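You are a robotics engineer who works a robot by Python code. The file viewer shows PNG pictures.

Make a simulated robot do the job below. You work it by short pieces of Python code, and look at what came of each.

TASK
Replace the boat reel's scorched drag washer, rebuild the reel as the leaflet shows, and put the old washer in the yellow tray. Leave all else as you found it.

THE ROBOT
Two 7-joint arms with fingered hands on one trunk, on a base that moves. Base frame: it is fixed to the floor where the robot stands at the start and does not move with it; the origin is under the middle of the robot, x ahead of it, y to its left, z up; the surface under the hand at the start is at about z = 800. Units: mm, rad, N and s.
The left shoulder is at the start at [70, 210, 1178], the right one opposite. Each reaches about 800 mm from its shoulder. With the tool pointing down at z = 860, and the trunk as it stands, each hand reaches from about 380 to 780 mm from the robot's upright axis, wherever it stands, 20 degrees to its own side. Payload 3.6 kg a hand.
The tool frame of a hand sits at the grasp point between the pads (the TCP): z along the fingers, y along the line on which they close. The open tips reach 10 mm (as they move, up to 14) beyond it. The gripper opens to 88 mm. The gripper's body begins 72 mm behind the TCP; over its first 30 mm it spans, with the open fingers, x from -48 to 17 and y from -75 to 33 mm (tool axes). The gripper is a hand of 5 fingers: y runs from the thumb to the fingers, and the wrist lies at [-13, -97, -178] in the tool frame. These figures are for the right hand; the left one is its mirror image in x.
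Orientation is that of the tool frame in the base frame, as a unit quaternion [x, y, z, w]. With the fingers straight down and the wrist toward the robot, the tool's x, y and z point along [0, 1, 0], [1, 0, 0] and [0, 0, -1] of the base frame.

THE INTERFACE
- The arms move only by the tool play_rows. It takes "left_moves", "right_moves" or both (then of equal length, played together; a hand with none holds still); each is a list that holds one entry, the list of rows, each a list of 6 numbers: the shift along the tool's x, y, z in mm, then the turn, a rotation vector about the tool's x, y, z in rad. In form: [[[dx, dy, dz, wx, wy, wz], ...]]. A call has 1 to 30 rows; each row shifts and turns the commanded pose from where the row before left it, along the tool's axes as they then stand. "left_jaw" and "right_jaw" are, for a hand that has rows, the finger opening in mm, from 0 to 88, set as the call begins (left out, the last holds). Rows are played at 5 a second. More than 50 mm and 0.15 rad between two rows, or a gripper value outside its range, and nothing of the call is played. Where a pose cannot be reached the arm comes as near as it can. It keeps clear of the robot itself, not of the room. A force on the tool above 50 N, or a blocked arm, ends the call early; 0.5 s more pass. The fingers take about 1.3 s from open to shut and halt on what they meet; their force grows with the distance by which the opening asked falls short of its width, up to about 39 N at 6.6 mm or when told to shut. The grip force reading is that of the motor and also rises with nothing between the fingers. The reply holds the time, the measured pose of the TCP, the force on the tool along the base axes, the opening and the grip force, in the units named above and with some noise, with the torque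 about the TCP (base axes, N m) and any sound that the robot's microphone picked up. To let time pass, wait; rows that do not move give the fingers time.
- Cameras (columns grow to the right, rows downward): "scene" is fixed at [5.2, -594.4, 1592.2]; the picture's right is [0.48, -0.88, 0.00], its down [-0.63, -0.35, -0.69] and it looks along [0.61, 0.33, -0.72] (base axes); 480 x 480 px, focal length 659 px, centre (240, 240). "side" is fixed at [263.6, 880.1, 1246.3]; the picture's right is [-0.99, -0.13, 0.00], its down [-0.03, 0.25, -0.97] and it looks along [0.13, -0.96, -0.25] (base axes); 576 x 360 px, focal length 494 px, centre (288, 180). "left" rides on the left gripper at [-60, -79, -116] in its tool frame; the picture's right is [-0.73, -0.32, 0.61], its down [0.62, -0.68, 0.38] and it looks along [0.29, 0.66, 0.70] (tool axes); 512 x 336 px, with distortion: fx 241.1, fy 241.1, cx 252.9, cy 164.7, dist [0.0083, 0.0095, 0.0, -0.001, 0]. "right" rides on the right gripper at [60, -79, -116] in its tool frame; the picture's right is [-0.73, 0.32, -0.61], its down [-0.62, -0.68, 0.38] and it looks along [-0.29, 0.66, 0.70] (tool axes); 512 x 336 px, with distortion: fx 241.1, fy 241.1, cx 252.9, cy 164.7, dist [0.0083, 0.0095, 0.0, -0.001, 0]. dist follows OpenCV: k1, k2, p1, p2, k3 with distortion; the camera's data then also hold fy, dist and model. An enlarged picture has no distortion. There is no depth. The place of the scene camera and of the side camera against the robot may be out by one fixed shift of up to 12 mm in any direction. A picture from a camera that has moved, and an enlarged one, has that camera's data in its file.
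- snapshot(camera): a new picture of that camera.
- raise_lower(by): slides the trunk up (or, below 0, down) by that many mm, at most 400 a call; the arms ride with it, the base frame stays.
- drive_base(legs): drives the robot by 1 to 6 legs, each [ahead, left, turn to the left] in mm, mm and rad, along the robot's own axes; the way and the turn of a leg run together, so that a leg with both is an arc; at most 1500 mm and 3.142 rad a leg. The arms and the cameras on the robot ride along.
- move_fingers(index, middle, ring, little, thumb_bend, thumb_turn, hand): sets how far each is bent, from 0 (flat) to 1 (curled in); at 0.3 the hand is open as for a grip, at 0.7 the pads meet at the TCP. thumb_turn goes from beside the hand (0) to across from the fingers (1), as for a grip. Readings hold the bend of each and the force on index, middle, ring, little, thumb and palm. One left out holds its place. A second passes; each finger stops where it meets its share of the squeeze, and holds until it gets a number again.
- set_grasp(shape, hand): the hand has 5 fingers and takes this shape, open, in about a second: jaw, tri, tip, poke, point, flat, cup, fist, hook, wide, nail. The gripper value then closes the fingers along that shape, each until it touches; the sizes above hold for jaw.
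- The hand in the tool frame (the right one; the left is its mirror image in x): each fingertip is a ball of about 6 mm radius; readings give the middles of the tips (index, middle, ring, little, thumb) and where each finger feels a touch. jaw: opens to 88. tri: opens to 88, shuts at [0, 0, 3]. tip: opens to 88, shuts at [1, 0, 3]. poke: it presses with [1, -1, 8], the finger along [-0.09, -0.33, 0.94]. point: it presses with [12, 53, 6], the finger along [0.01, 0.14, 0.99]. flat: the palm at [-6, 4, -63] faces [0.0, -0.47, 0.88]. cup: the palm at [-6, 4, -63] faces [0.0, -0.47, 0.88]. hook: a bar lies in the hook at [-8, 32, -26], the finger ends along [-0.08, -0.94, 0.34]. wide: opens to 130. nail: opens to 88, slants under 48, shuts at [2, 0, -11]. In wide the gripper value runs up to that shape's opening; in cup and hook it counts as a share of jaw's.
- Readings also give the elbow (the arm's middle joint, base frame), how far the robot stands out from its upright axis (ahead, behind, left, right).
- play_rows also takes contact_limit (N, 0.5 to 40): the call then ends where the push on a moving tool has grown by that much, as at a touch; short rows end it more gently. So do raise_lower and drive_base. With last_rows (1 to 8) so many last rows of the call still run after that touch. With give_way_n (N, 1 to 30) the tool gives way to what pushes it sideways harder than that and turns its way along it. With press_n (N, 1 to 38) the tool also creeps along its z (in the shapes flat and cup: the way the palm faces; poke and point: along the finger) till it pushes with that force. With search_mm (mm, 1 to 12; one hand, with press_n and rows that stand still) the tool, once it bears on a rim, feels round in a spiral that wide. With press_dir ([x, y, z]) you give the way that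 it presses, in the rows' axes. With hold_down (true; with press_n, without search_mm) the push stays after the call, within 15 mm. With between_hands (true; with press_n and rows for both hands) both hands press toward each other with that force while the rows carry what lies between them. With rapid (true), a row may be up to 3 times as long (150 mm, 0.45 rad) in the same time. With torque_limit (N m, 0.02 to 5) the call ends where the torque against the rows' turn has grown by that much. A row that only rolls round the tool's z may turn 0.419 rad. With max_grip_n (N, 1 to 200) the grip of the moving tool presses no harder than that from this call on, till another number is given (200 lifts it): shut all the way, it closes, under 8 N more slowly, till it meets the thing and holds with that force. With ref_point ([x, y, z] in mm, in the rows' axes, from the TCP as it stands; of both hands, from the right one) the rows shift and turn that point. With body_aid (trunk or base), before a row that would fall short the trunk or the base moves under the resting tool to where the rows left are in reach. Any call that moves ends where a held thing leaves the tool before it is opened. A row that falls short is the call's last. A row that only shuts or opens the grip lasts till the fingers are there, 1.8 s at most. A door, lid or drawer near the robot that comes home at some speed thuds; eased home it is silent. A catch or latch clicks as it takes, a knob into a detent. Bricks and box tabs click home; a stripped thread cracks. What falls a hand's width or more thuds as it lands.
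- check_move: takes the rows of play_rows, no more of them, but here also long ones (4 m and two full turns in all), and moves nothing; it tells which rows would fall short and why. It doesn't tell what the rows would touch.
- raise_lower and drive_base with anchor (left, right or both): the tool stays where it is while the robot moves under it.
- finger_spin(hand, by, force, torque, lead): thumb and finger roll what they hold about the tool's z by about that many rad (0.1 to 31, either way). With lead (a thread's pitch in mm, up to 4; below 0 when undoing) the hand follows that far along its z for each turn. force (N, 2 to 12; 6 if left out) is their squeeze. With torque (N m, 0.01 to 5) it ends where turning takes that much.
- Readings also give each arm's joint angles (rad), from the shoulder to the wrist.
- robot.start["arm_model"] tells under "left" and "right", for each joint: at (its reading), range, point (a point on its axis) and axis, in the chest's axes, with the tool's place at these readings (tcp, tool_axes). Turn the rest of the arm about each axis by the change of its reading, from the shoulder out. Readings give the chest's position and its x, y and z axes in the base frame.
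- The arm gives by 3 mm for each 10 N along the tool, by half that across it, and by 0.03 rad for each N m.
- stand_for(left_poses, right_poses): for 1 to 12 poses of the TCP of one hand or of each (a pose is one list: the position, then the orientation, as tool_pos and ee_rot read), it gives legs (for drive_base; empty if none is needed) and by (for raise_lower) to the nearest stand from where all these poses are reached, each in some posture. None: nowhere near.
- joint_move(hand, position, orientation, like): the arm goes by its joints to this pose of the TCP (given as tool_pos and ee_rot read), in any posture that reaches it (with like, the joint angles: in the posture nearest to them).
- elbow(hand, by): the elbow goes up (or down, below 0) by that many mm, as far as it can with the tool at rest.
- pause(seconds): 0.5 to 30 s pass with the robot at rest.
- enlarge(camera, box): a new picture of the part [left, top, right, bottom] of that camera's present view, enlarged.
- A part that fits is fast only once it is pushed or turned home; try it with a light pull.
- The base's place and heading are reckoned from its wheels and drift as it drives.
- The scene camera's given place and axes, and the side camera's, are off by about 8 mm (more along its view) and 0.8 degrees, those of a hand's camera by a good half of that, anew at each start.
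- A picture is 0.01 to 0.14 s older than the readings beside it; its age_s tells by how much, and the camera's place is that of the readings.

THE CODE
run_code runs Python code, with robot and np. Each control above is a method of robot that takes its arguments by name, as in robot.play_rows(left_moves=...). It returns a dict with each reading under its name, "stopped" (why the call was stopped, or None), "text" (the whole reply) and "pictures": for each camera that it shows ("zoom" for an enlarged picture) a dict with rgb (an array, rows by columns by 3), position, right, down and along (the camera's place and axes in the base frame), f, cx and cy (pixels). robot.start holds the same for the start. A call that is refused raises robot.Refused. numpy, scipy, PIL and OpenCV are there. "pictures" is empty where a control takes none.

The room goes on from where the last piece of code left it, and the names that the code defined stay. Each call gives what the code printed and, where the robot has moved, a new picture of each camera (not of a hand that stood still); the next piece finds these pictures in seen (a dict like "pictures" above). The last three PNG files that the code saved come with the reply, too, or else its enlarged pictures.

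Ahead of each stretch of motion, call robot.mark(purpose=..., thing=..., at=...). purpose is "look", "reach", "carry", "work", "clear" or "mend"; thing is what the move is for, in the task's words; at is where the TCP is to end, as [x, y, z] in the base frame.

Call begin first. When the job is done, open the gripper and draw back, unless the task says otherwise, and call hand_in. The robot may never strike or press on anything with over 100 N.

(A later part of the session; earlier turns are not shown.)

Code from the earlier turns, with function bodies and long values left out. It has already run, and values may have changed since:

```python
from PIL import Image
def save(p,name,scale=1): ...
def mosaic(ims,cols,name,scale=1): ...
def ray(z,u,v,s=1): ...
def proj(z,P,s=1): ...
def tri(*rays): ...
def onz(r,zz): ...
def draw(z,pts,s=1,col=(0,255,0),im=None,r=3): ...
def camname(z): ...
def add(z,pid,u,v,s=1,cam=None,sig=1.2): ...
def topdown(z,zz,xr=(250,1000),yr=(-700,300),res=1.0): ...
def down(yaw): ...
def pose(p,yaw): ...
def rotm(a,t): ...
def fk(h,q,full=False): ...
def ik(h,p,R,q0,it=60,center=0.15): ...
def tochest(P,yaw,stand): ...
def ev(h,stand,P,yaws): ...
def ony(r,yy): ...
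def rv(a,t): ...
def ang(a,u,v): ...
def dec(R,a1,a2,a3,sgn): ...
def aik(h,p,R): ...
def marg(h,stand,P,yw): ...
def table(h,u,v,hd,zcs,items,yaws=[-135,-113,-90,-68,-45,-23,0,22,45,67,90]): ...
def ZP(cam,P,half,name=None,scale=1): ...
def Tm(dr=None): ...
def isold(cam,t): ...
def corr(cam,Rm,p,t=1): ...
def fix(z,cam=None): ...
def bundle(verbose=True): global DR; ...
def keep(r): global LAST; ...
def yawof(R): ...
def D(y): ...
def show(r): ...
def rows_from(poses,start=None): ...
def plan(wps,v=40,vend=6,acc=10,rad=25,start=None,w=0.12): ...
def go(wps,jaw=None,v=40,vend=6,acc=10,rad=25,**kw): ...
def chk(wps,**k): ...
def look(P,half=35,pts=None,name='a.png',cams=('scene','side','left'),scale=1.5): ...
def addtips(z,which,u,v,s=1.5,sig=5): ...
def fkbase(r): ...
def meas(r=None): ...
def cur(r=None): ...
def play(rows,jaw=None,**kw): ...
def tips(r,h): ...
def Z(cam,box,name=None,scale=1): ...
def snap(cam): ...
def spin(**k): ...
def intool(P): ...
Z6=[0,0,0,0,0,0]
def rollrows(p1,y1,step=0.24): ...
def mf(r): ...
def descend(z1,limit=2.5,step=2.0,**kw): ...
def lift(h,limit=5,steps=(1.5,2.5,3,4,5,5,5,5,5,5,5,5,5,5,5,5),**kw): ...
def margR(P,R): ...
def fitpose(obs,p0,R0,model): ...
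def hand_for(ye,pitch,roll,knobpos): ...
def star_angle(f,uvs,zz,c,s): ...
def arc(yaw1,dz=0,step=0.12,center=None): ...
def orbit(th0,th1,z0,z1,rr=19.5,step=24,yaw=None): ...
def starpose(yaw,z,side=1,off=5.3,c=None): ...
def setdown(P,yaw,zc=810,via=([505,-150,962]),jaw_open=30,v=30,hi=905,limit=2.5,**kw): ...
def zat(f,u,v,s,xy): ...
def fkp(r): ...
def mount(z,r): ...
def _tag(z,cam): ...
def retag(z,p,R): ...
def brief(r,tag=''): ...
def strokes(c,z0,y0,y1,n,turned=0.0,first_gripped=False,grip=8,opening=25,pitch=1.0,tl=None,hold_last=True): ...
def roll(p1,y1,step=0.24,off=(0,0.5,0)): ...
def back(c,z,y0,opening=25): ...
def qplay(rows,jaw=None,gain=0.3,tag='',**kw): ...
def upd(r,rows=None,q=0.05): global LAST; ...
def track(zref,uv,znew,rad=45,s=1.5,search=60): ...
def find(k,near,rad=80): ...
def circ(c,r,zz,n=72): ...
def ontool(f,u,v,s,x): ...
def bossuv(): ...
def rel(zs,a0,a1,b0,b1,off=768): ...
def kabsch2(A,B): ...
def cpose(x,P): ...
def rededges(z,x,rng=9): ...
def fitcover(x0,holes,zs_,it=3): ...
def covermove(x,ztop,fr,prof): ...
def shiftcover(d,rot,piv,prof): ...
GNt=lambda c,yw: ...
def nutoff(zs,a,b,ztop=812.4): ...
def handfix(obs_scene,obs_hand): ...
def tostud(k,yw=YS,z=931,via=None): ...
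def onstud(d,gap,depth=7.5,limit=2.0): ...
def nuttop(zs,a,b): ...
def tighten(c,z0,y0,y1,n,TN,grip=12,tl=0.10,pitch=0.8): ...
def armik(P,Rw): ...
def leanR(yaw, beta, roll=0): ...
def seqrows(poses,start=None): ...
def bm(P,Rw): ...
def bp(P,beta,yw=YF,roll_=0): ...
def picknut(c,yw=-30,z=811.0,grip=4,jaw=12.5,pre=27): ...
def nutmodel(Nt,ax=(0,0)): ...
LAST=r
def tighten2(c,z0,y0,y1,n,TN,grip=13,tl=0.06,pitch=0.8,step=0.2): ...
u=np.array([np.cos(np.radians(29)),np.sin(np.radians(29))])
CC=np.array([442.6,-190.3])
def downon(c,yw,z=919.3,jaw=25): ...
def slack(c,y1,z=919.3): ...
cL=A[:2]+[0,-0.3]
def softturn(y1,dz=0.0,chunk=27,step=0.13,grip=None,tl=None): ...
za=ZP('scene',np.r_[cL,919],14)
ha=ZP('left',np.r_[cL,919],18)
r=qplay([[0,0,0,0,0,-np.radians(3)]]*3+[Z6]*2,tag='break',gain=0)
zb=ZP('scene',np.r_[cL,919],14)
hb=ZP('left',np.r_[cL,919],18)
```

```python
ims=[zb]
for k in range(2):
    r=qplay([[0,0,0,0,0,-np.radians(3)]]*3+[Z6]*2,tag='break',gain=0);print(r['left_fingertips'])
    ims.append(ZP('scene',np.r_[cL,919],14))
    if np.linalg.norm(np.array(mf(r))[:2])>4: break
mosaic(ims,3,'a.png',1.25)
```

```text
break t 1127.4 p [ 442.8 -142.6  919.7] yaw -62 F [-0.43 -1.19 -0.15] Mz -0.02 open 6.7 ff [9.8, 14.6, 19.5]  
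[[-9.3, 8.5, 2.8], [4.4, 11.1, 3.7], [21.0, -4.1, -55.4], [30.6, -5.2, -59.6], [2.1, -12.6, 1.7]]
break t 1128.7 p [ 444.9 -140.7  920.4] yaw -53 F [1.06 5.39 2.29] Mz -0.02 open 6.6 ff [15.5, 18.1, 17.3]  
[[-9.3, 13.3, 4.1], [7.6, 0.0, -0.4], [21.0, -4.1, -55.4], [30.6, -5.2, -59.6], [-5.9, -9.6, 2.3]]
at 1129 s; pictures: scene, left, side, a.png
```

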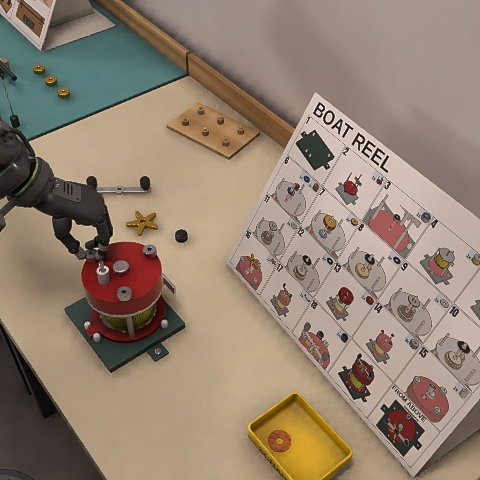

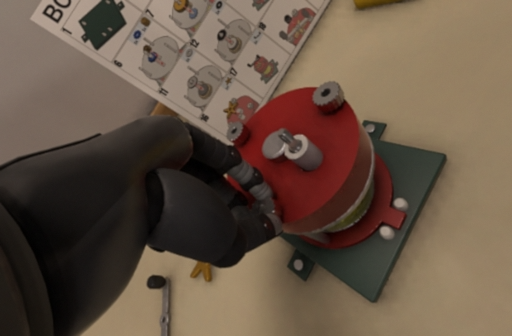

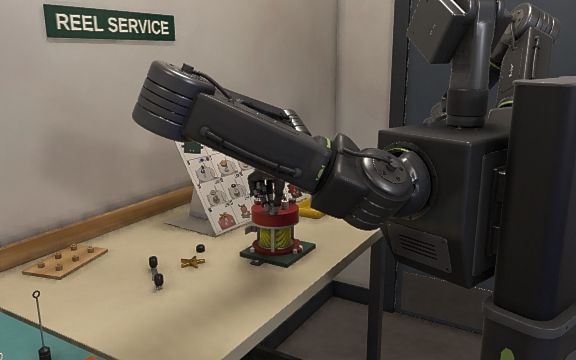

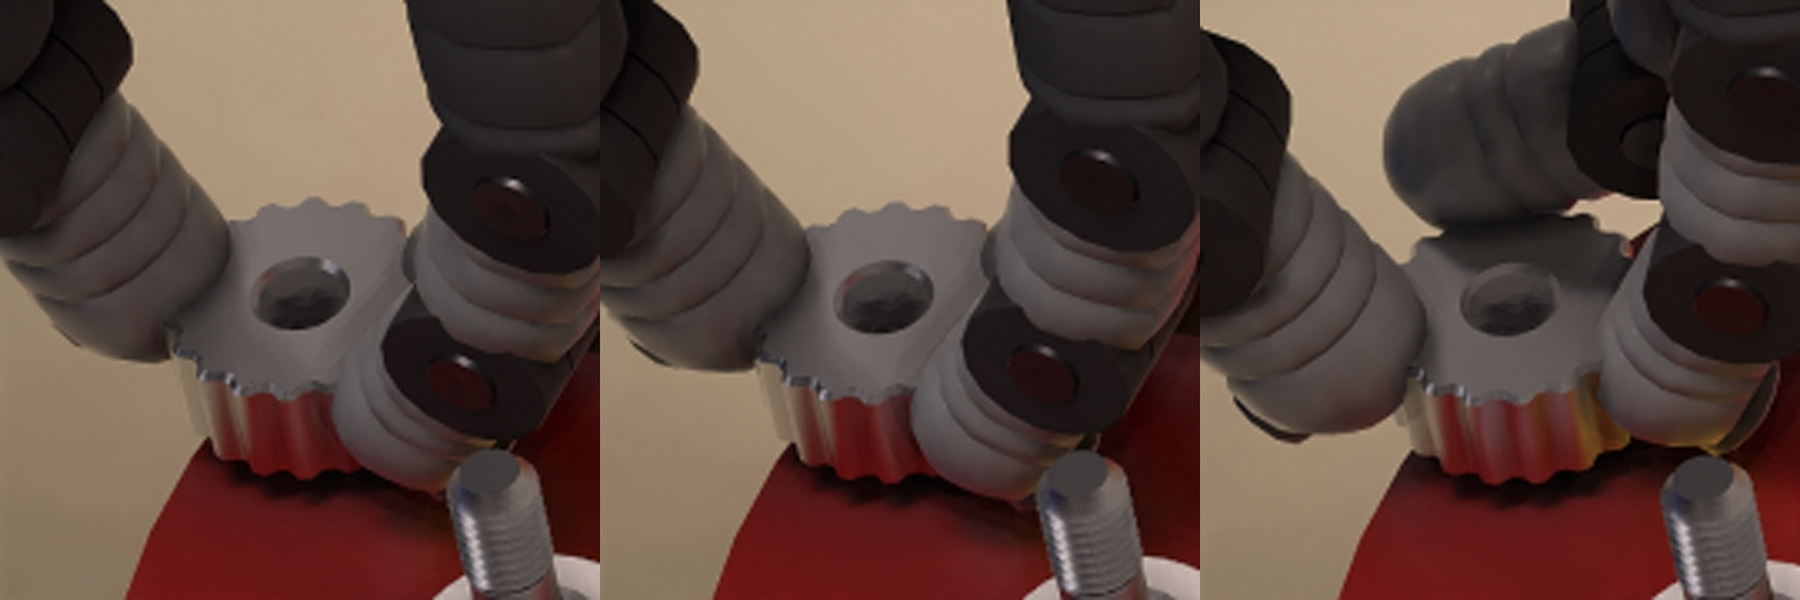

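```python
qplay([Z6]*3,jaw=24,tag='open')
qplay(roll([*(cL+[0.2,-0.3]),919.2],-80,step=0.3)+[Z6],tag='back');print(LAST['left_fingertips'])
zs=look(np.r_[cL,919],20,pts=[np.r_[cL,919.4]],cams=('scene','left'))
```

```text
open t 1130.9 p [ 445.1 -142.1  920.7] yaw -53 F [0.21 2.37 0.84] Mz 0.0 open 25.4 ff [0.0, 0.1, 0.1]  
back t 1132.2 p [ 442.5 -145.9  918.8] yaw -80 F [-0.9 -0.4  0.4] Mz -0.02 open 25.3 ff [0.0, 0.0, 0.0]  
[[-8.8, 18.1, 3.3], [7.2, 17.5, 2.9], [21.3, -5.7, -47.2], [31.0, -7.0, -52.3], [-0.6, -17.7, 2.2]]
at 1132 s; pictures: scene, left, side, a.png
```

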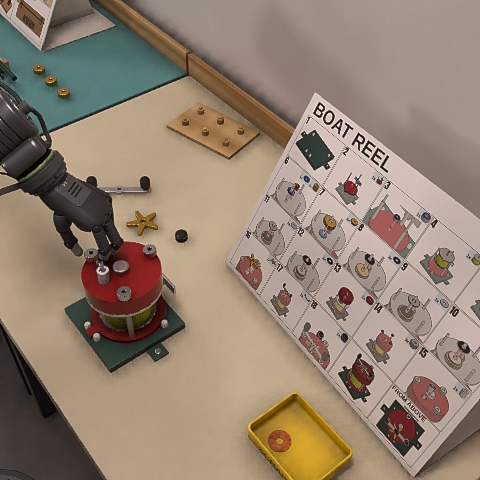

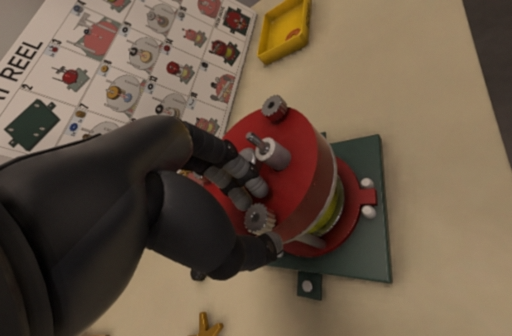

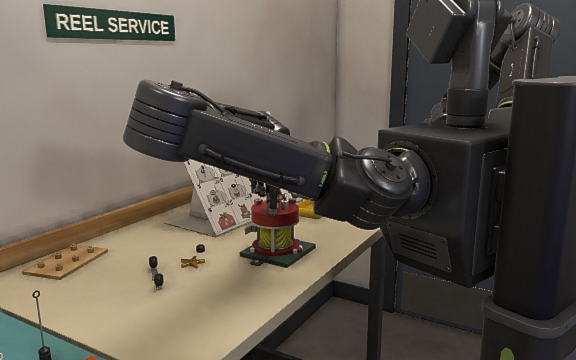

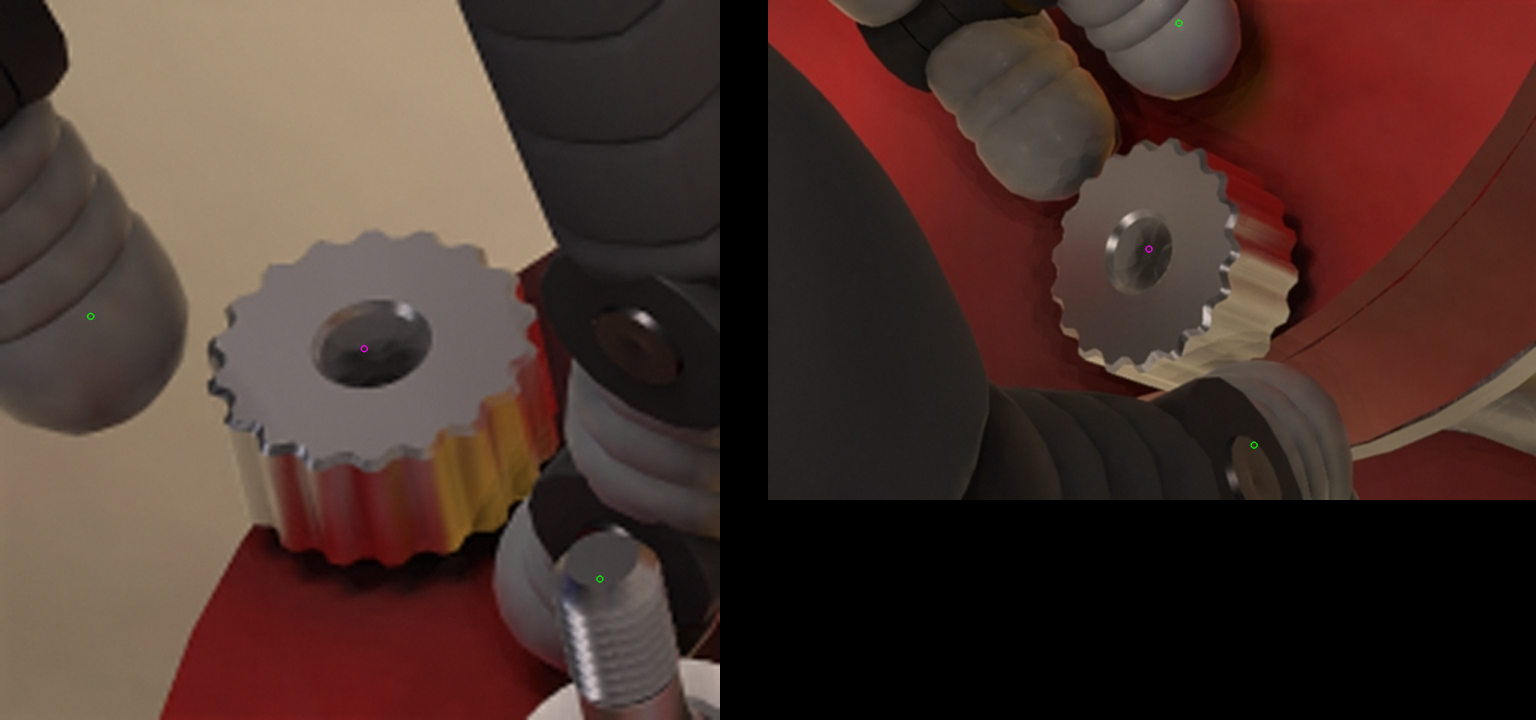

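```python
f0,f2=[fix(z) for z in zs]
A=onz(ray(f2,1139-768,251,1.5),919.4);t=intool(A);print(t)
p,R=cur();d=R.apply([t[0]-0.3,t[1]-0.8,0])*0.8
qplay(rows_from([(p+d,R)])+[Z6]*5,jaw=0,max_grip_n=12,tag='grip',gain=0);print(LAST['left_fingertips'])
za=ZP('scene',np.r_[cL,919],14)
r=qplay([[0,0,0,0,0,-np.radians(3)]]*3+[Z6]*2,tag='break',gain=0);print(r['left_fingertips'])
zb=ZP('scene',np.r_[cL,919],14)
mosaic([za,zb],2,'a.png',1.5)
```

```text
[ 0.95 -0.01 -0.32]
grip t 1134.4 p [ 442.1 -144.2  919.6] yaw -80 F [-0.86 -2.19 -0.15] Mz -0.05 open 11.4 ff [6.8, 5.4, 9.3]  
[[-8.2, 9.1, 3.0], [8.5, 10.7, 3.3], [20.9, -4.8, -54.1], [30.7, -5.5, -57.8], [0.2, -11.8, 2.4]]
break t 1136.0 p [ 441.8 -144.   919.7] yaw -71 F [-1.21 -2.42  0.01] Mz -0.06 open 10.9 ff [7.5, 5.9, 10.2]  
[[-5.7, 9.0, 2.8], [6.7, 10.5, 2.5], [22.3, -3.4, -55.5], [30.5, -4.7, -58.7], [0.8, -12.6, 2.2]]
at 1136 s; pictures: scene, left, side, a.png
```

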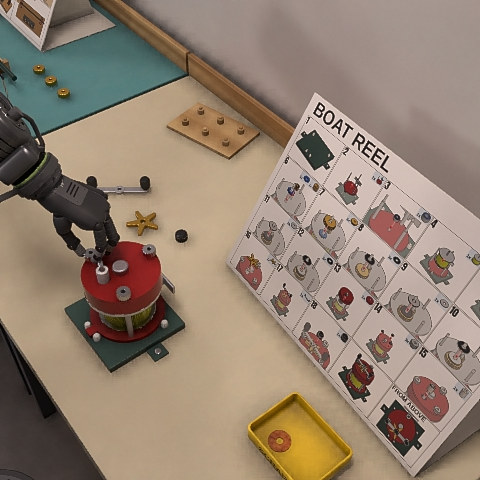

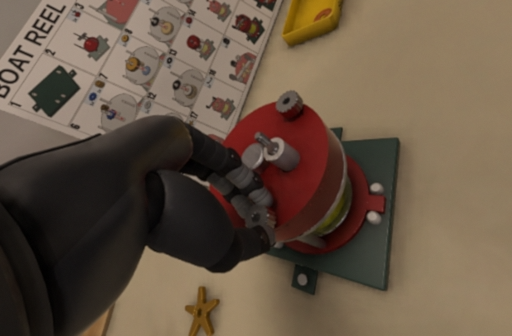

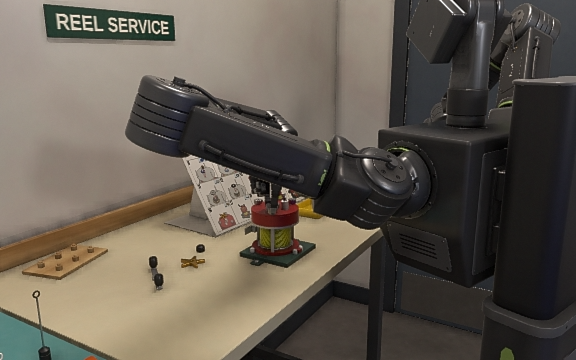

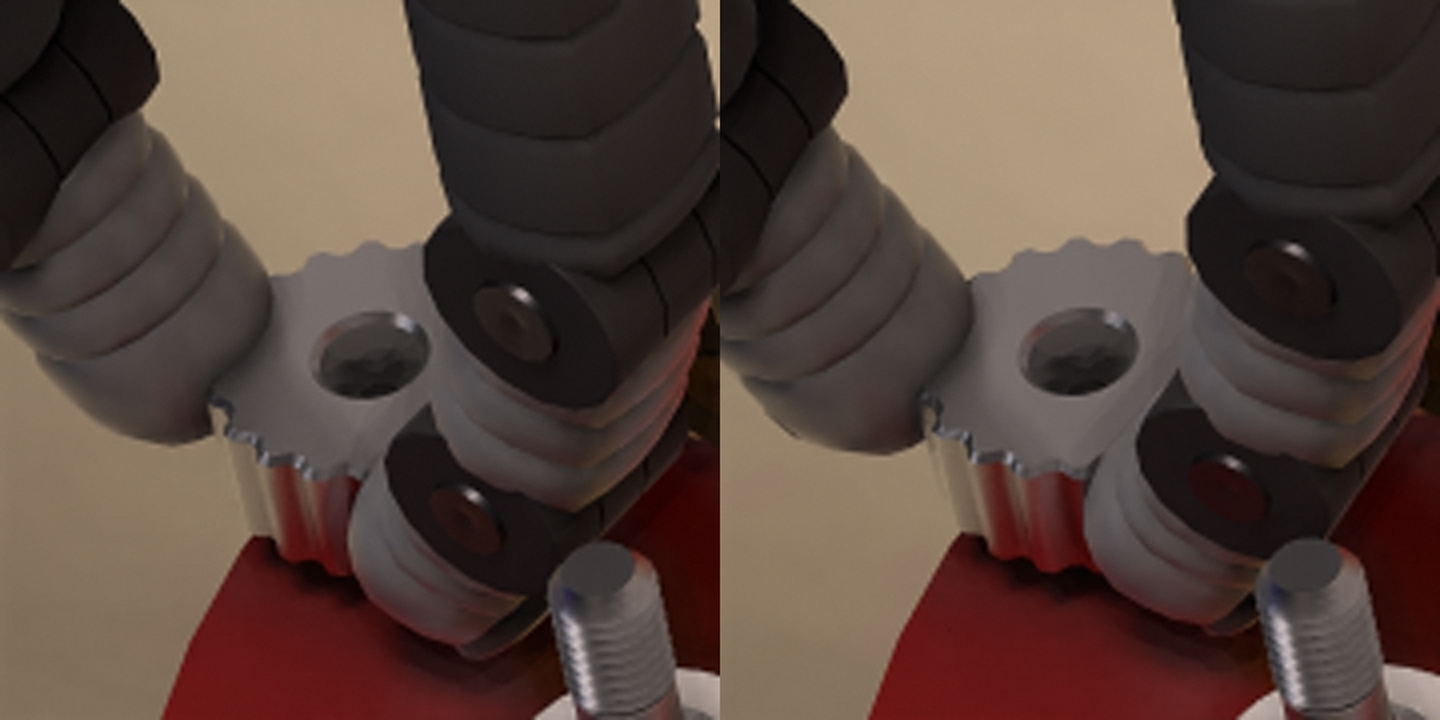

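```python
ims=[zb];log=[]
for k in range(3):
    p,R=cur();Ft=R.inv().apply(np.array(mf(LAST)));s=np.clip(Ft[:2]/2.2,-1.2,1.2)*(np.linalg.norm(Ft[:2])>1.0)
    r=qplay([[s[0]/2,s[1]/2,0,0,0,-np.radians(3.5)]]*2+[Z6]*2,tag='break',gain=0);print('   ',np.round(s,2),r['left_fingertips'],r.get('left_touch'))
    ims.append(ZP('scene',np.r_[cL,919],14))
    if np.linalg.norm(np.array(mf(r))[:2])>4: break
mosaic(ims,4,'a.png',1.0)
```

```text
break t 1137.2 p [ 442.9 -146.   918.4] yaw -64 F [-2.25 -0.6   0.54] Mz -0.05 open 11.5 ff [5.1, 6.1, 10.0]  
    [-0.88  0.86] [[-8.3, 6.7, 3.3], [6.7, 10.5, 2.5], [22.3, -3.4, -55.5], [30.5, -4.7, -58.7], [-0.3, -12.7, 1.3]] [[-4.5, 4.8, 3.1], [6.2, 7.3, 2.8], None, None, [0.1, -9.3, 2.0]]
break t 1138.2 p [ 441.1 -145.   920. ] yaw -57 F [ 0.07 -1.66  1.05] Mz -0.04 open 11.6 ff [4.7, 8.2, 9.6]  
    [-1.04 -0.2 ] [[-7.1, 7.5, 2.8], [7.0, 11.8, 2.6], [22.3, -3.4, -55.5], [30.5, -4.7, -58.7], [0.7, -11.8, 3.1]] [[-4.9, 4.3, 3.0], [5.9, 8.0, 2.8], None, None, [1.1, -8.4, 1.9]]
break t 1139.2 p [ 440.8 -146.2  919. ] yaw -50 F [-0.12 -1.17  0.93] Mz -0.04 open 11.7 ff [5.1, 7.7, 9.3]  
    [-0.38  0.65] [[-7.1, 7.5, 2.8], [7.0, 11.8, 2.6], [22.3, -3.4, -55.5], [30.5, -4.7, -58.7], [0.9, -12.5, 2.5]] [[-4.6, 4.9, 3.2], [6.7, 7.8, 2.8], None, None, [0.7, -7.8, 2.3]]
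at 1139 s; pictures: scene, left, side, a.png
```

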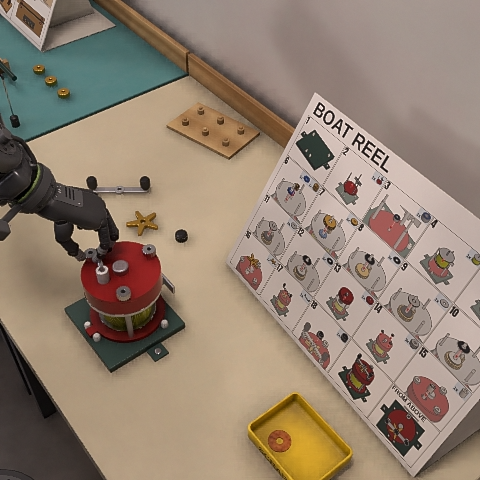

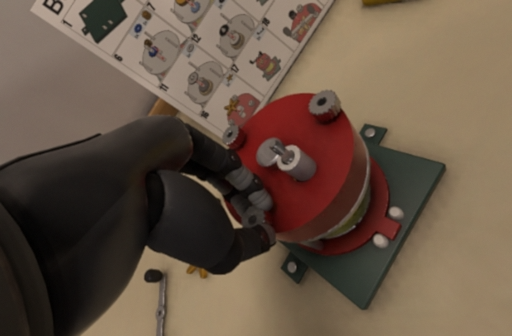

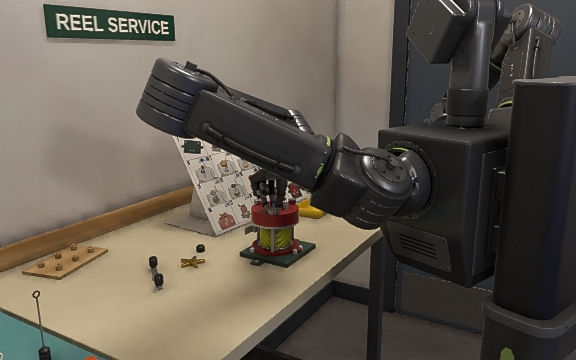

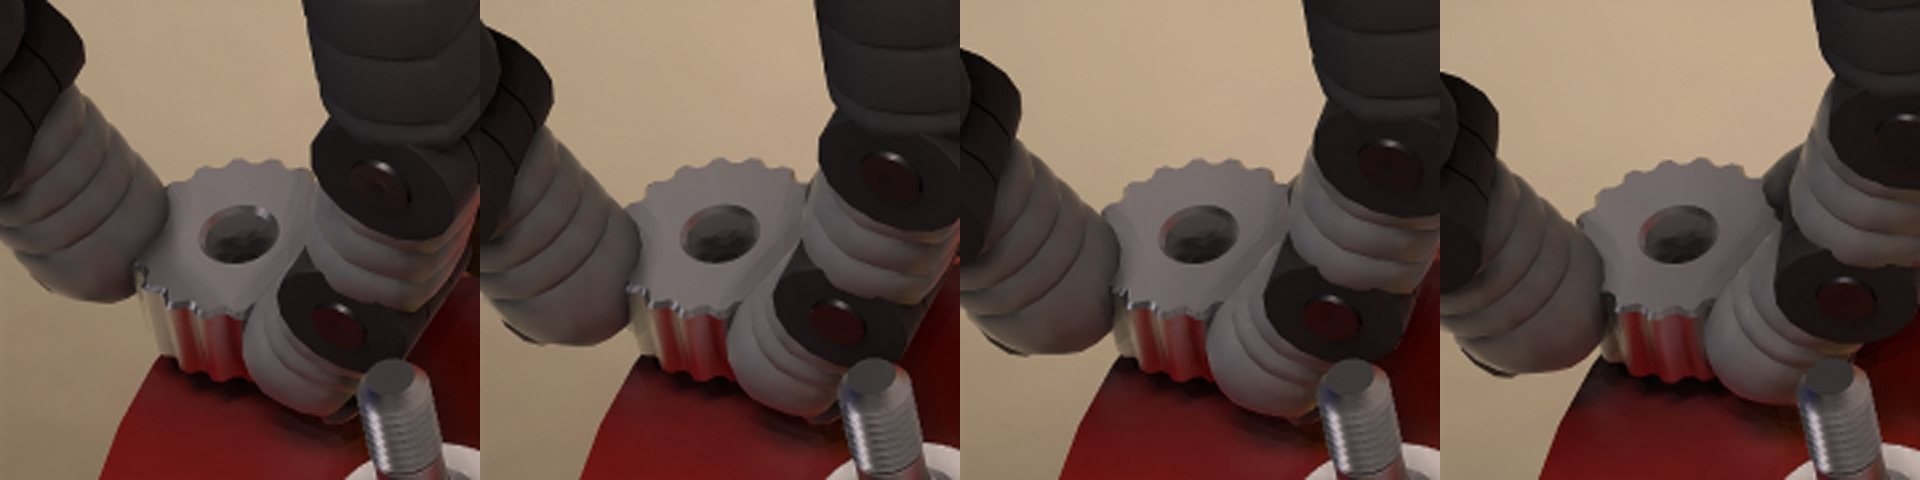

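```python
r=softturn(10,0.15,chunk=21);print(r['left_fingertips'],r.get('left_touch'))
zs=look(np.r_[cL,919],20,pts=[np.r_[cL,919.4]],cams=('side','left'))
```

```text
turn t 1140.6 p [ 440.6 -145.9  918.4] yaw -30 F [ 0.73 -2.23 -0.09] Mz 0.0 open 11.8 ff [5.5, 7.5, 8.7]  
turn t 1141.8 p [ 440.5 -146.2  918.4] yaw -10 F [1.67 0.27 0.6 ] Mz -0.02 open 11.8 ff [2.5, 7.9, 9.4]  
turn t 1143.2 p [ 441.9 -146.1  919.2] yaw 10 F [2.87 1.06 0.64] Mz -0.04 open 10.7 ff [2.8, 10.0, 8.7]  
[[-8.2, 6.7, 2.2], [7.2, 11.8, 3.4], [22.3, -3.4, -55.5], [30.5, -4.7, -58.7], [-0.1, -10.1, 1.9]] [[-4.4, 4.4, 2.9], [7.7, 8.1, 2.6], None, None, [1.1, -7.2, 1.9]]
at 1143 s; pictures: scene, left, side, a.png
```

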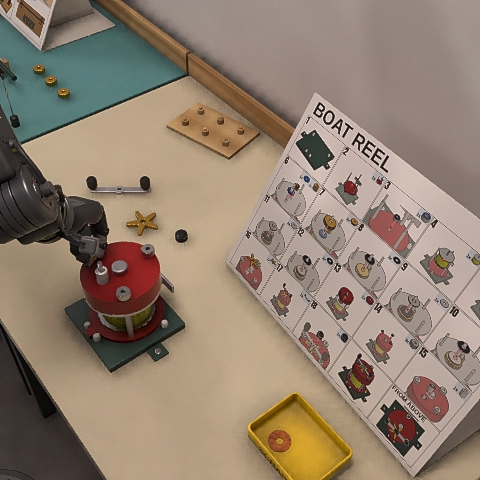

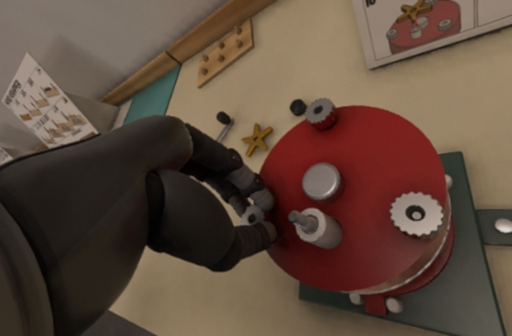

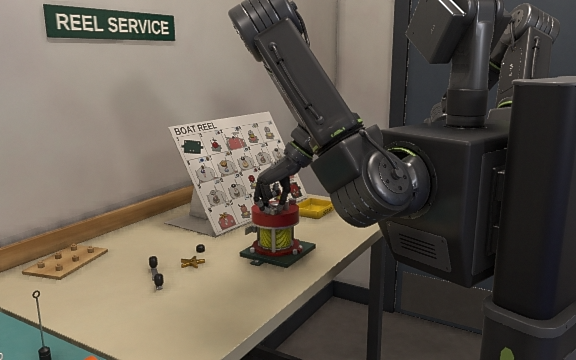

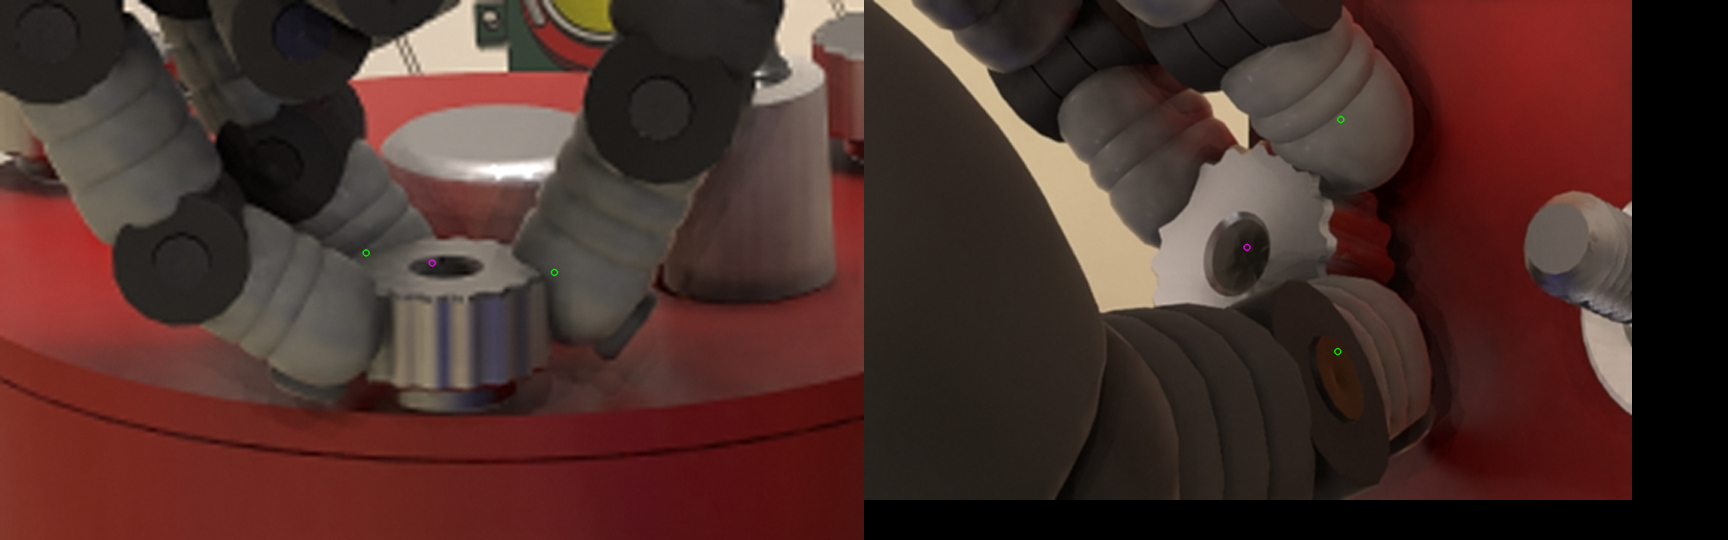

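```python
p,R=cur()
robot.mark(purpose='mend',thing='red cover (centre it for the sleeve)',at=[500,-158,900])
qplay([Z6,Z6],jaw=24,tag='open')
zs=[ZP('scene',[430,-184,910],30),ZP('side',[430,-184,910],30)]
TB=np.array([-6.3,4.0,3.0]);YP=-50
r=go([([p[0]+1,p[1]+1,938],6),bp([490,-150,936],6,-30),bp([*(CC+u*72),920],13,YP)],v=26,acc=7,vend=8,rad=12)
r=go([bp([*(CC+u*69),906],15,YP),bp([*(CC+u*65),898],15,YP)],jaw=3,v=12,acc=6,vend=3,rad=6)
z1=[ZP('scene',[430,-184,910],30),ZP('side',[430,-184,910],30)]
p,R=cur()
r=play(rows_from([(p-np.r_[u*s,0],R) for s in np.arange(1,7.1,0.75)]),contact_limit=2.0)
z2=[ZP('scene',[430,-184,910],30),ZP('side',[430,-184,910],30)]
mosaic(z1+z2,2,'a.png',1.35)
```

```text
open t 1145.7 p [ 442.1 -146.3  919. ] yaw 10 F [0.62 0.14 0.11] Mz -0.01 open 22.8 ff [0.0, 0.1, 0.0]  
t 1149.0 stop: None | p [ 507.4 -147.6  921.2] yaw -49.8 tilt [-9.73 -8.53] F [1.1, 0.0, 0.2] M [0.03, -0.02, -0.03] open 22.8 grip 0.0 ff [0.0, 0.0, 0.0, 0.0, 0.1, 0.0]
   tips [[-7.0, 17.5, 3.2], [7.6, 18.0, 4.2], [21.4, -6.6, -46.1], [30.6, -7.4, -53.2], [0.7, -19.5, 2.8]] q [2.225, 1.105, -2.152, 2.278, 1.271, -0.908, 1.258] chest z 1048.6
   * left joints allow a turn about the tool's z of: [2.094, -1.92]
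   est [ 507.93 -147.83  921.4 ]
t 1150.4 stop: None | p [ 501.9 -151.9  899.6] yaw -50.3 tilt [-11.27  -9.26] F [-1.1, 0.2, -0.3] M [0.02, 0.0, 0.02] open 4.4 grip 8.6 ff [0.0, 0.1, 0.0, 0.0, 0.0, 0.0]
   tips [[-7.9, 5.9, 3.2], [5.9, 5.6, 2.2], [20.7, -5.9, -46.5], [30.2, -6.7, -53.0], [-0.2, -4.2, 1.0]] q [2.157, 1.101, -2.161, 2.286, 1.201, -0.857, 1.306] chest z 1048.6
   * left joints allow a turn about the tool's z of: [2.094, -2.094]
   est [ 502.06 -151.5   899.37]
t 1153.1 stop: stopped in row 9 (left hand): the force on the tool changed by as much as was asked; the commanded pose now lies on the row's line, as far along as the tool got | p [ 498.1 -153.9  898.6] yaw -50.1 tilt [-11.26  -9.28] F [2.3, 2.1, -0.9] M [0.04, -0.03, 0.01] open 2.8 grip 0.0 ff [2.7, 0.1, 0.0, 0.0, 0.0, 0.1]
   tips [[-7.3, 6.9, 3.3], [7.4, 8.2, 2.2], [20.5, -6.1, -46.4], [30.2, -6.9, -51.4], [0.1, -8.5, 3.4]] q [2.15, 1.089, -2.152, 2.293, 1.187, -0.864, 1.333] chest z 1048.6
   * left_touch: [[-11.4, 6.5, 8.9], -, -, -, -]
   * left joints allow a turn about the tool's z of: [2.269, -2.094]
   * stopped in row 9 (left hand): the force on the tool changed by as much as was asked; the commanded pose now lies on the row's line, as far along as the tool got
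   est [ 498.1 -153.9  898.6]
at 1153 s; pictures: scene, left, side, a.png
```

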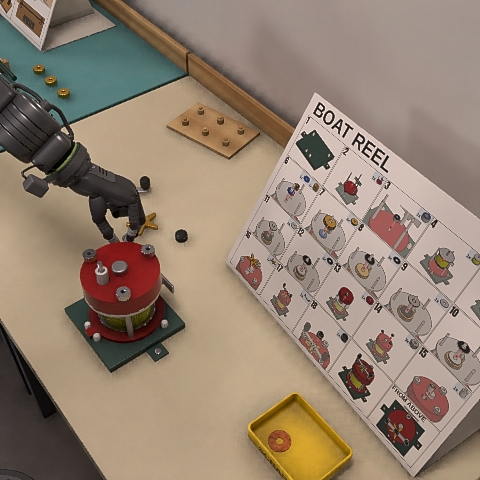

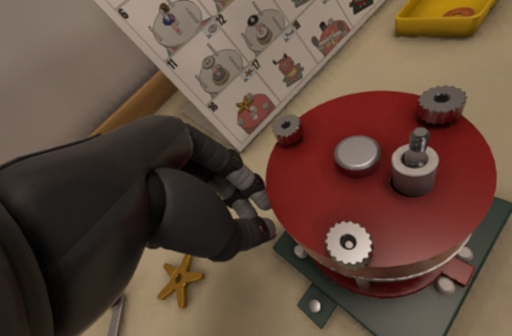

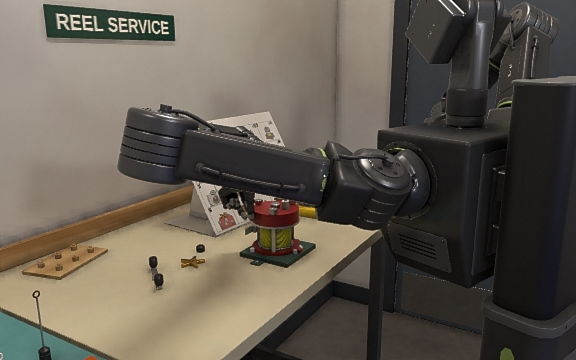

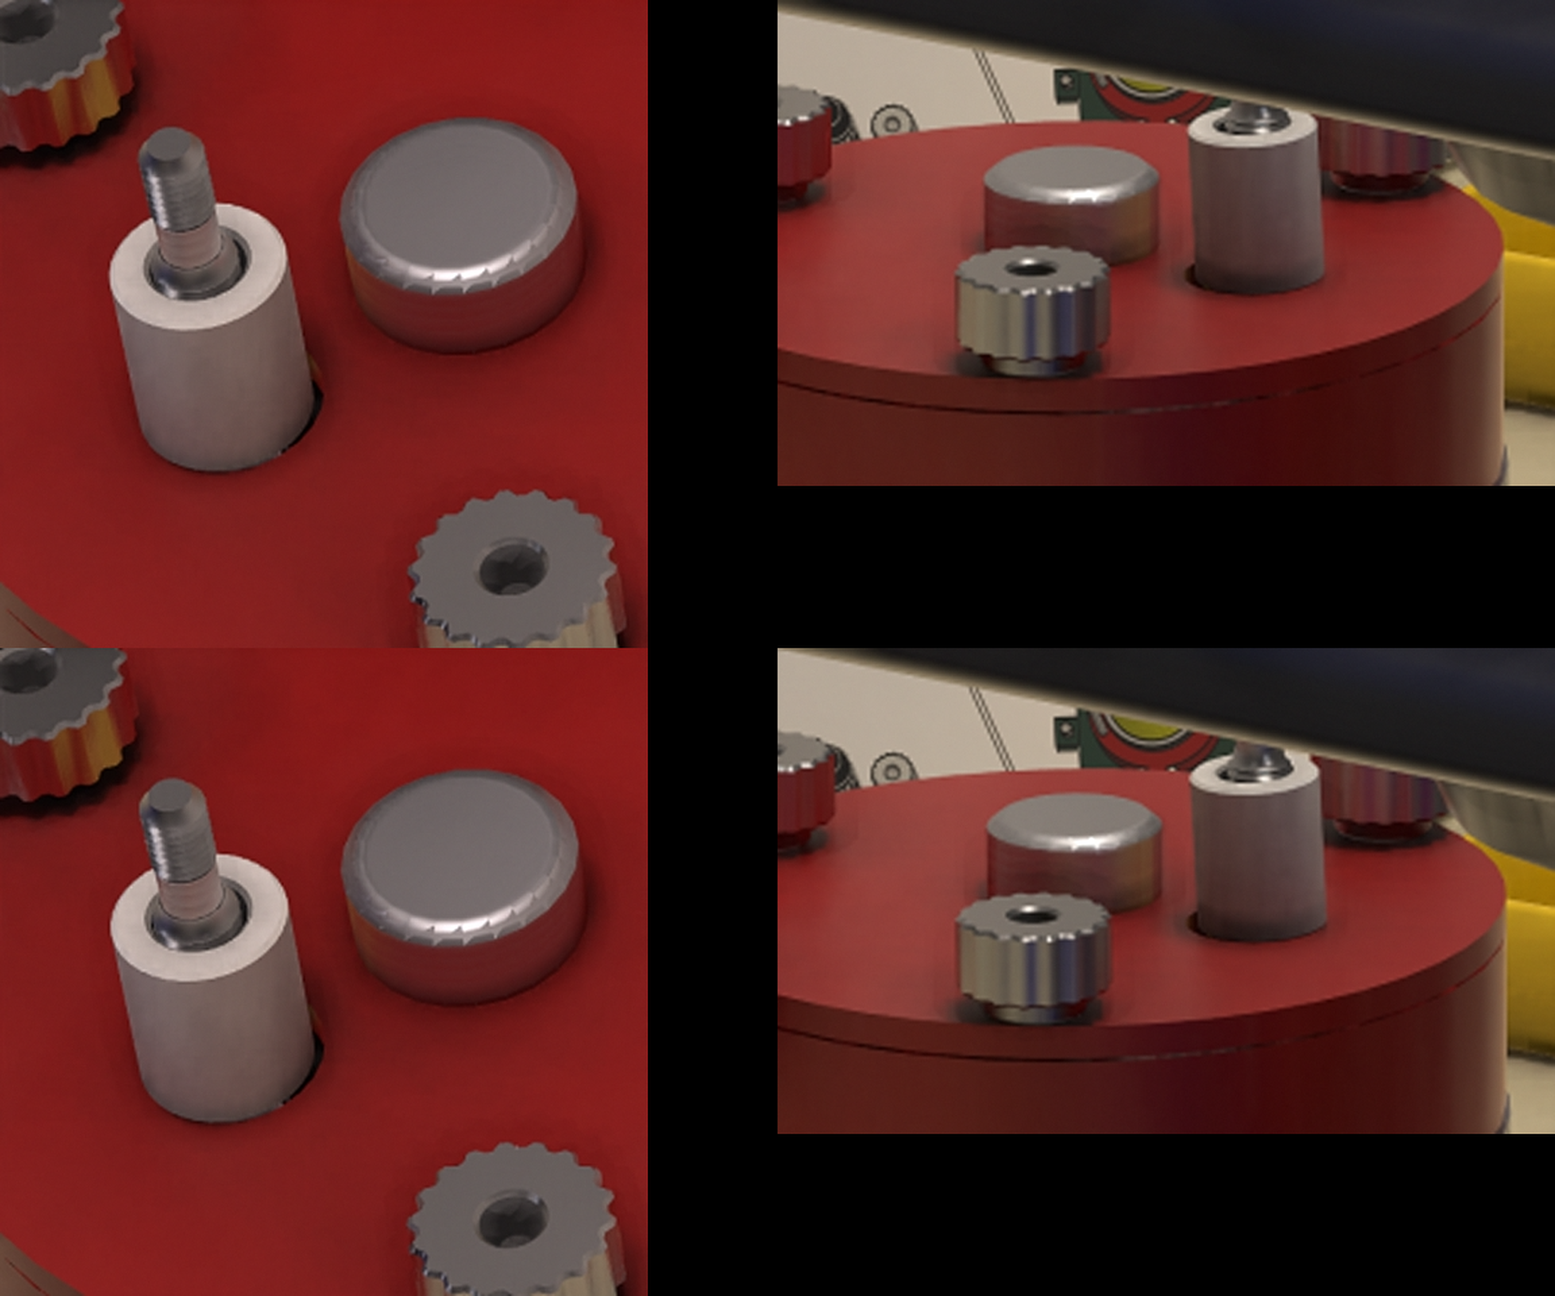

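```python
zs=look(np.array([445,-188,915.]),70,name='a.png')
zs2=look(np.array([418.3,-180.6,918.]),22,name='b.png')
print(LAST['text'][-1500:])
```

```text
t_contact_force: [2.3, 2.1, -0.9]
left_moment: [0.04, -0.03, 0.01]
left_opening: 2.8
left_grip_force: 0.0
left_shape: tri
left_bend: [0.69, 0.69, 0.95, 0.96, 0.69, 1.0]
left_finger forces: [2.7, 0.1, 0.0, 0.0, 0.0, 0.1]
left_fingertips: [[-7.3, 6.9, 3.3], [7.4, 8.2, 2.2], [20.5, -6.1, -46.4], [30.2, -6.9, -51.4], [0.1, -8.5, 3.4]]
left_touch: [[-11.4, 6.5, 8.9], -, -, -, -]
left_joint angles: [2.15, 1.089, -2.152, 2.293, 1.187, -0.864, 1.333]
left_elbow: [534.8, 241.8, 1124.3]
right_tool_pos: [112.8, -533.6, 899.7]
right_ee_rot: [0.918, 0.396, 0.001, -0.001]
right_contact_force: [0.4, -0.3, 0.3]
right_moment: [0.0, 0.0, -0.04]
right_opening: 87.4
right_grip_force: 0.0
right_shape: jaw
right_bend: [0.3, 0.3, 0.3, 0.3, 0.3, 0.97]
right_finger forces: [0.0, 0.0, 0.0, 0.0, 0.0, 0.0]
right_fingertips: [[4.9, 48.9, 1.8], [-9.4, 49.5, 2.8], [-23.8, 50.1, 0.0], [-35.9, 48.2, -15.6], [-0.5, -50.4, 1.2]]
right_joint angles: [-0.183, 2.571, -0.408, 2.173, 1.641, -0.04, 0.815]
right_elbow: [-104.6, -333.2, 1293.4]
left joints allow a turn about the tool's z of: [2.269, -2.094]
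trunk travel left (down, up): [-584.0, 356.0]
robot x, y, heading: [53.8, 44.2, -0.758]
stands out: [505.0, 267.0, 542.0, 461.0]
chest position: [57.9, 44.8, 1048.6]
chest axes: [[0.7261, -0.6876, -0.0023], [0.6876, 0.7261, -0.0004], [0.0019, -0.0013, 1.0]]
stopped in row 9 (left hand): the force on the tool changed by as much as was asked; the commanded pose now lies on the row's line, as far along as the tool got
at 1153 s; pictures: a.png, b.png
```

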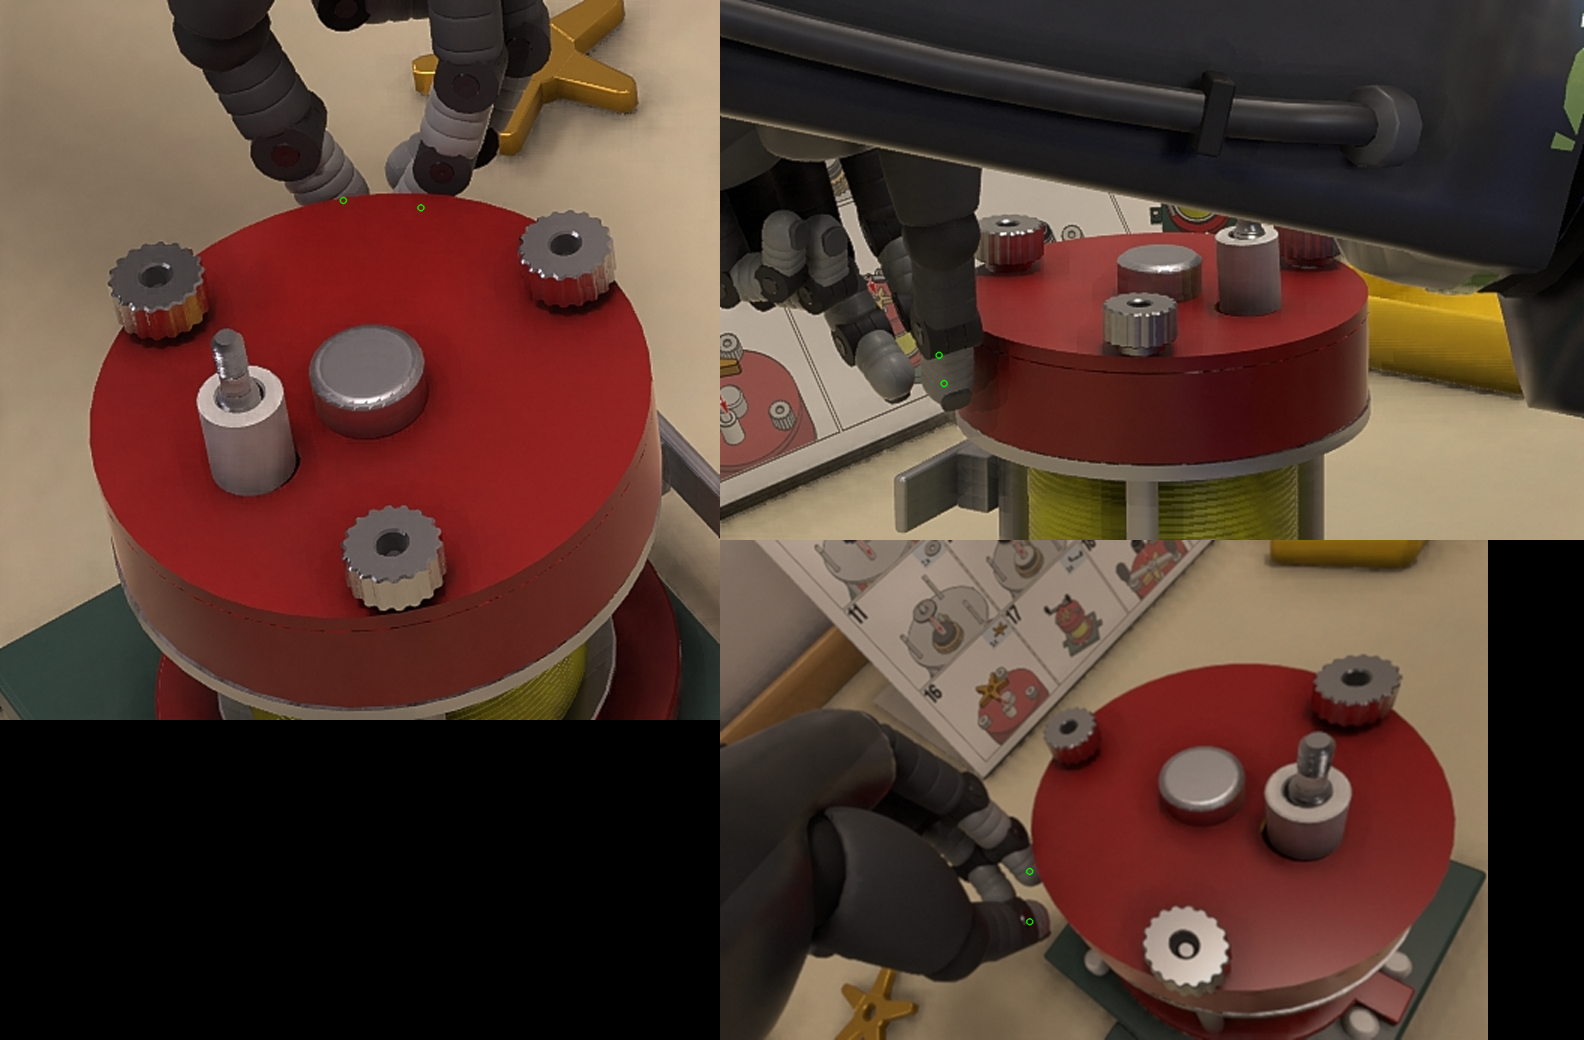

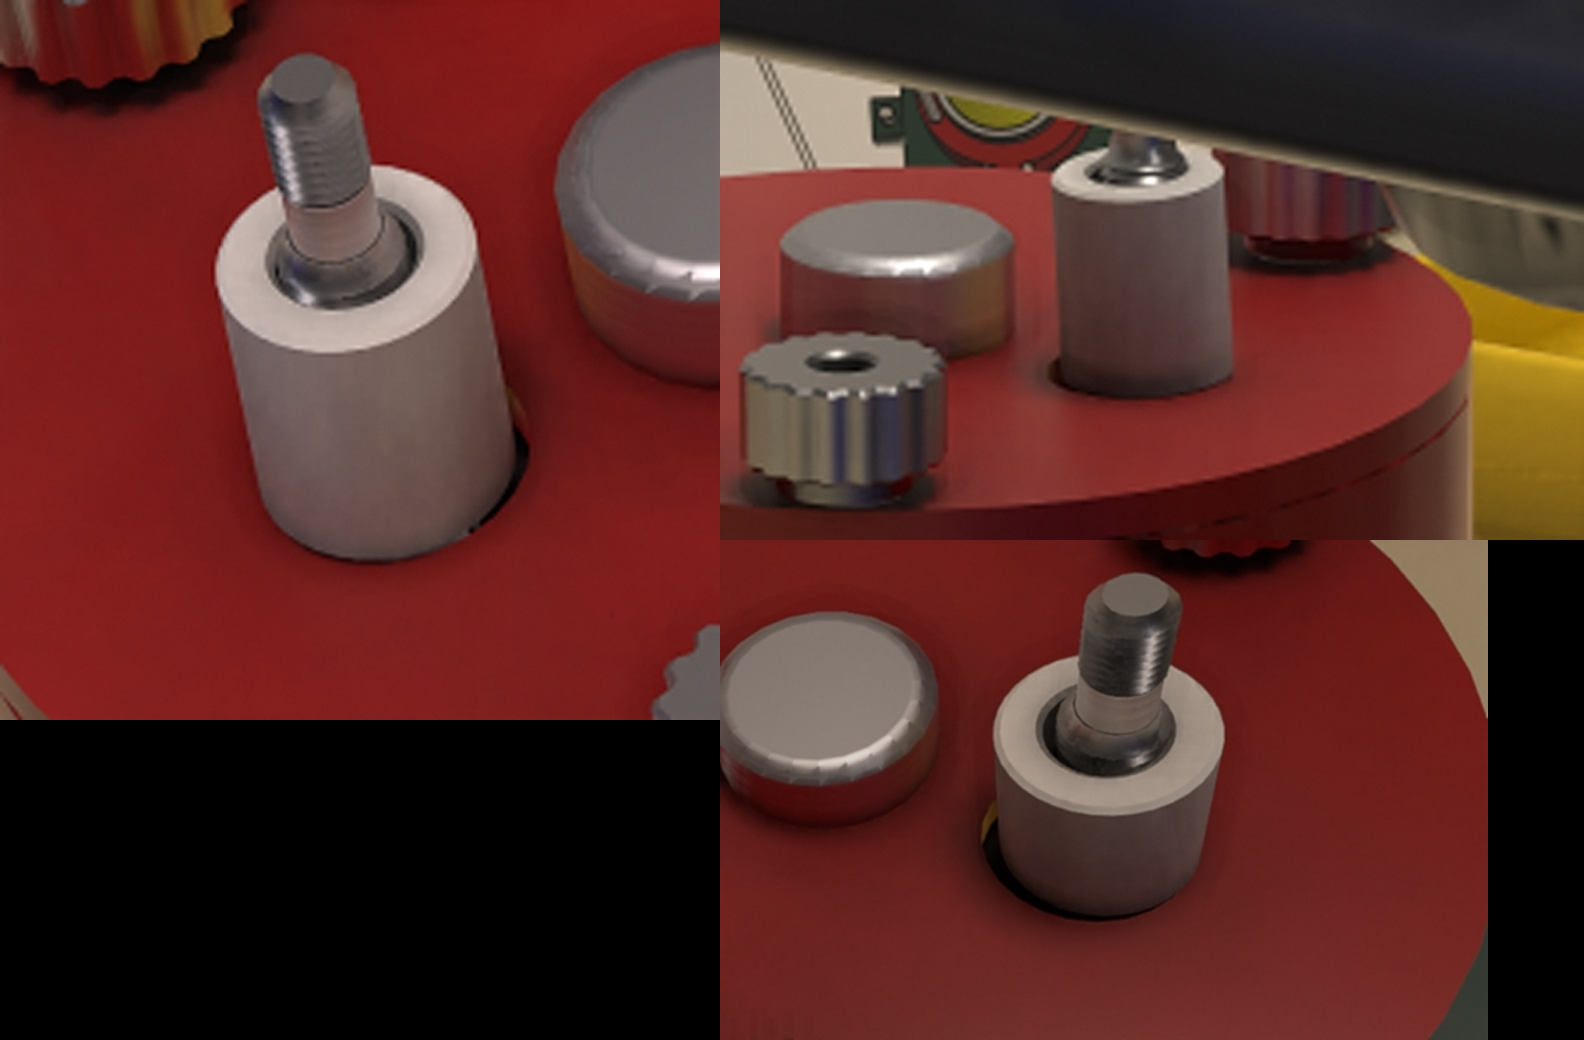

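```python
b0=[ZP(c,np.array([430,-185,918.]),30) for c in ('scene','side')]
u=np.array([np.cos(np.radians(29)),np.sin(np.radians(29)),0])
p,R=cur()
robot.mark(purpose='mend',thing='red cover',at=[float(x) for x in p-1.2*u])
d=R.inv().apply(-0.6*u)
r=qplay([[*d,0,0,0],[*d,0,0,0],Z6,Z6,Z6])
print(mf(r),r['left_finger forces'],r['left_touch'])
b1=[ZP(c,np.array([430,-185,918.]),30) for c in ('scene','side')]
mosaic([np.array(Image.fromarray(z['rgb']).resize((int(z['rgb'].shape[1]*1.2),int(z['rgb'].shape[0]*1.2)))) for z in (b0[0],b0[1],b1[0],b1[1])],2,'a.png')
```

```text
 t 1154.7 p [ 496.8 -153.7  899.1] yaw -50 F [ 2.2   1.48 -0.49] Mz 0.02 open 1.8 ff [3.8, 0.1, 0.0]  
[ 2.2   1.48 -0.49] [3.8, 0.1, 0.0, 0.0, 0.0, 0.0] [[-10.2, 6.8, 8.7], None, None, None, None]
at 1155 s; pictures: scene, side, a.png
```

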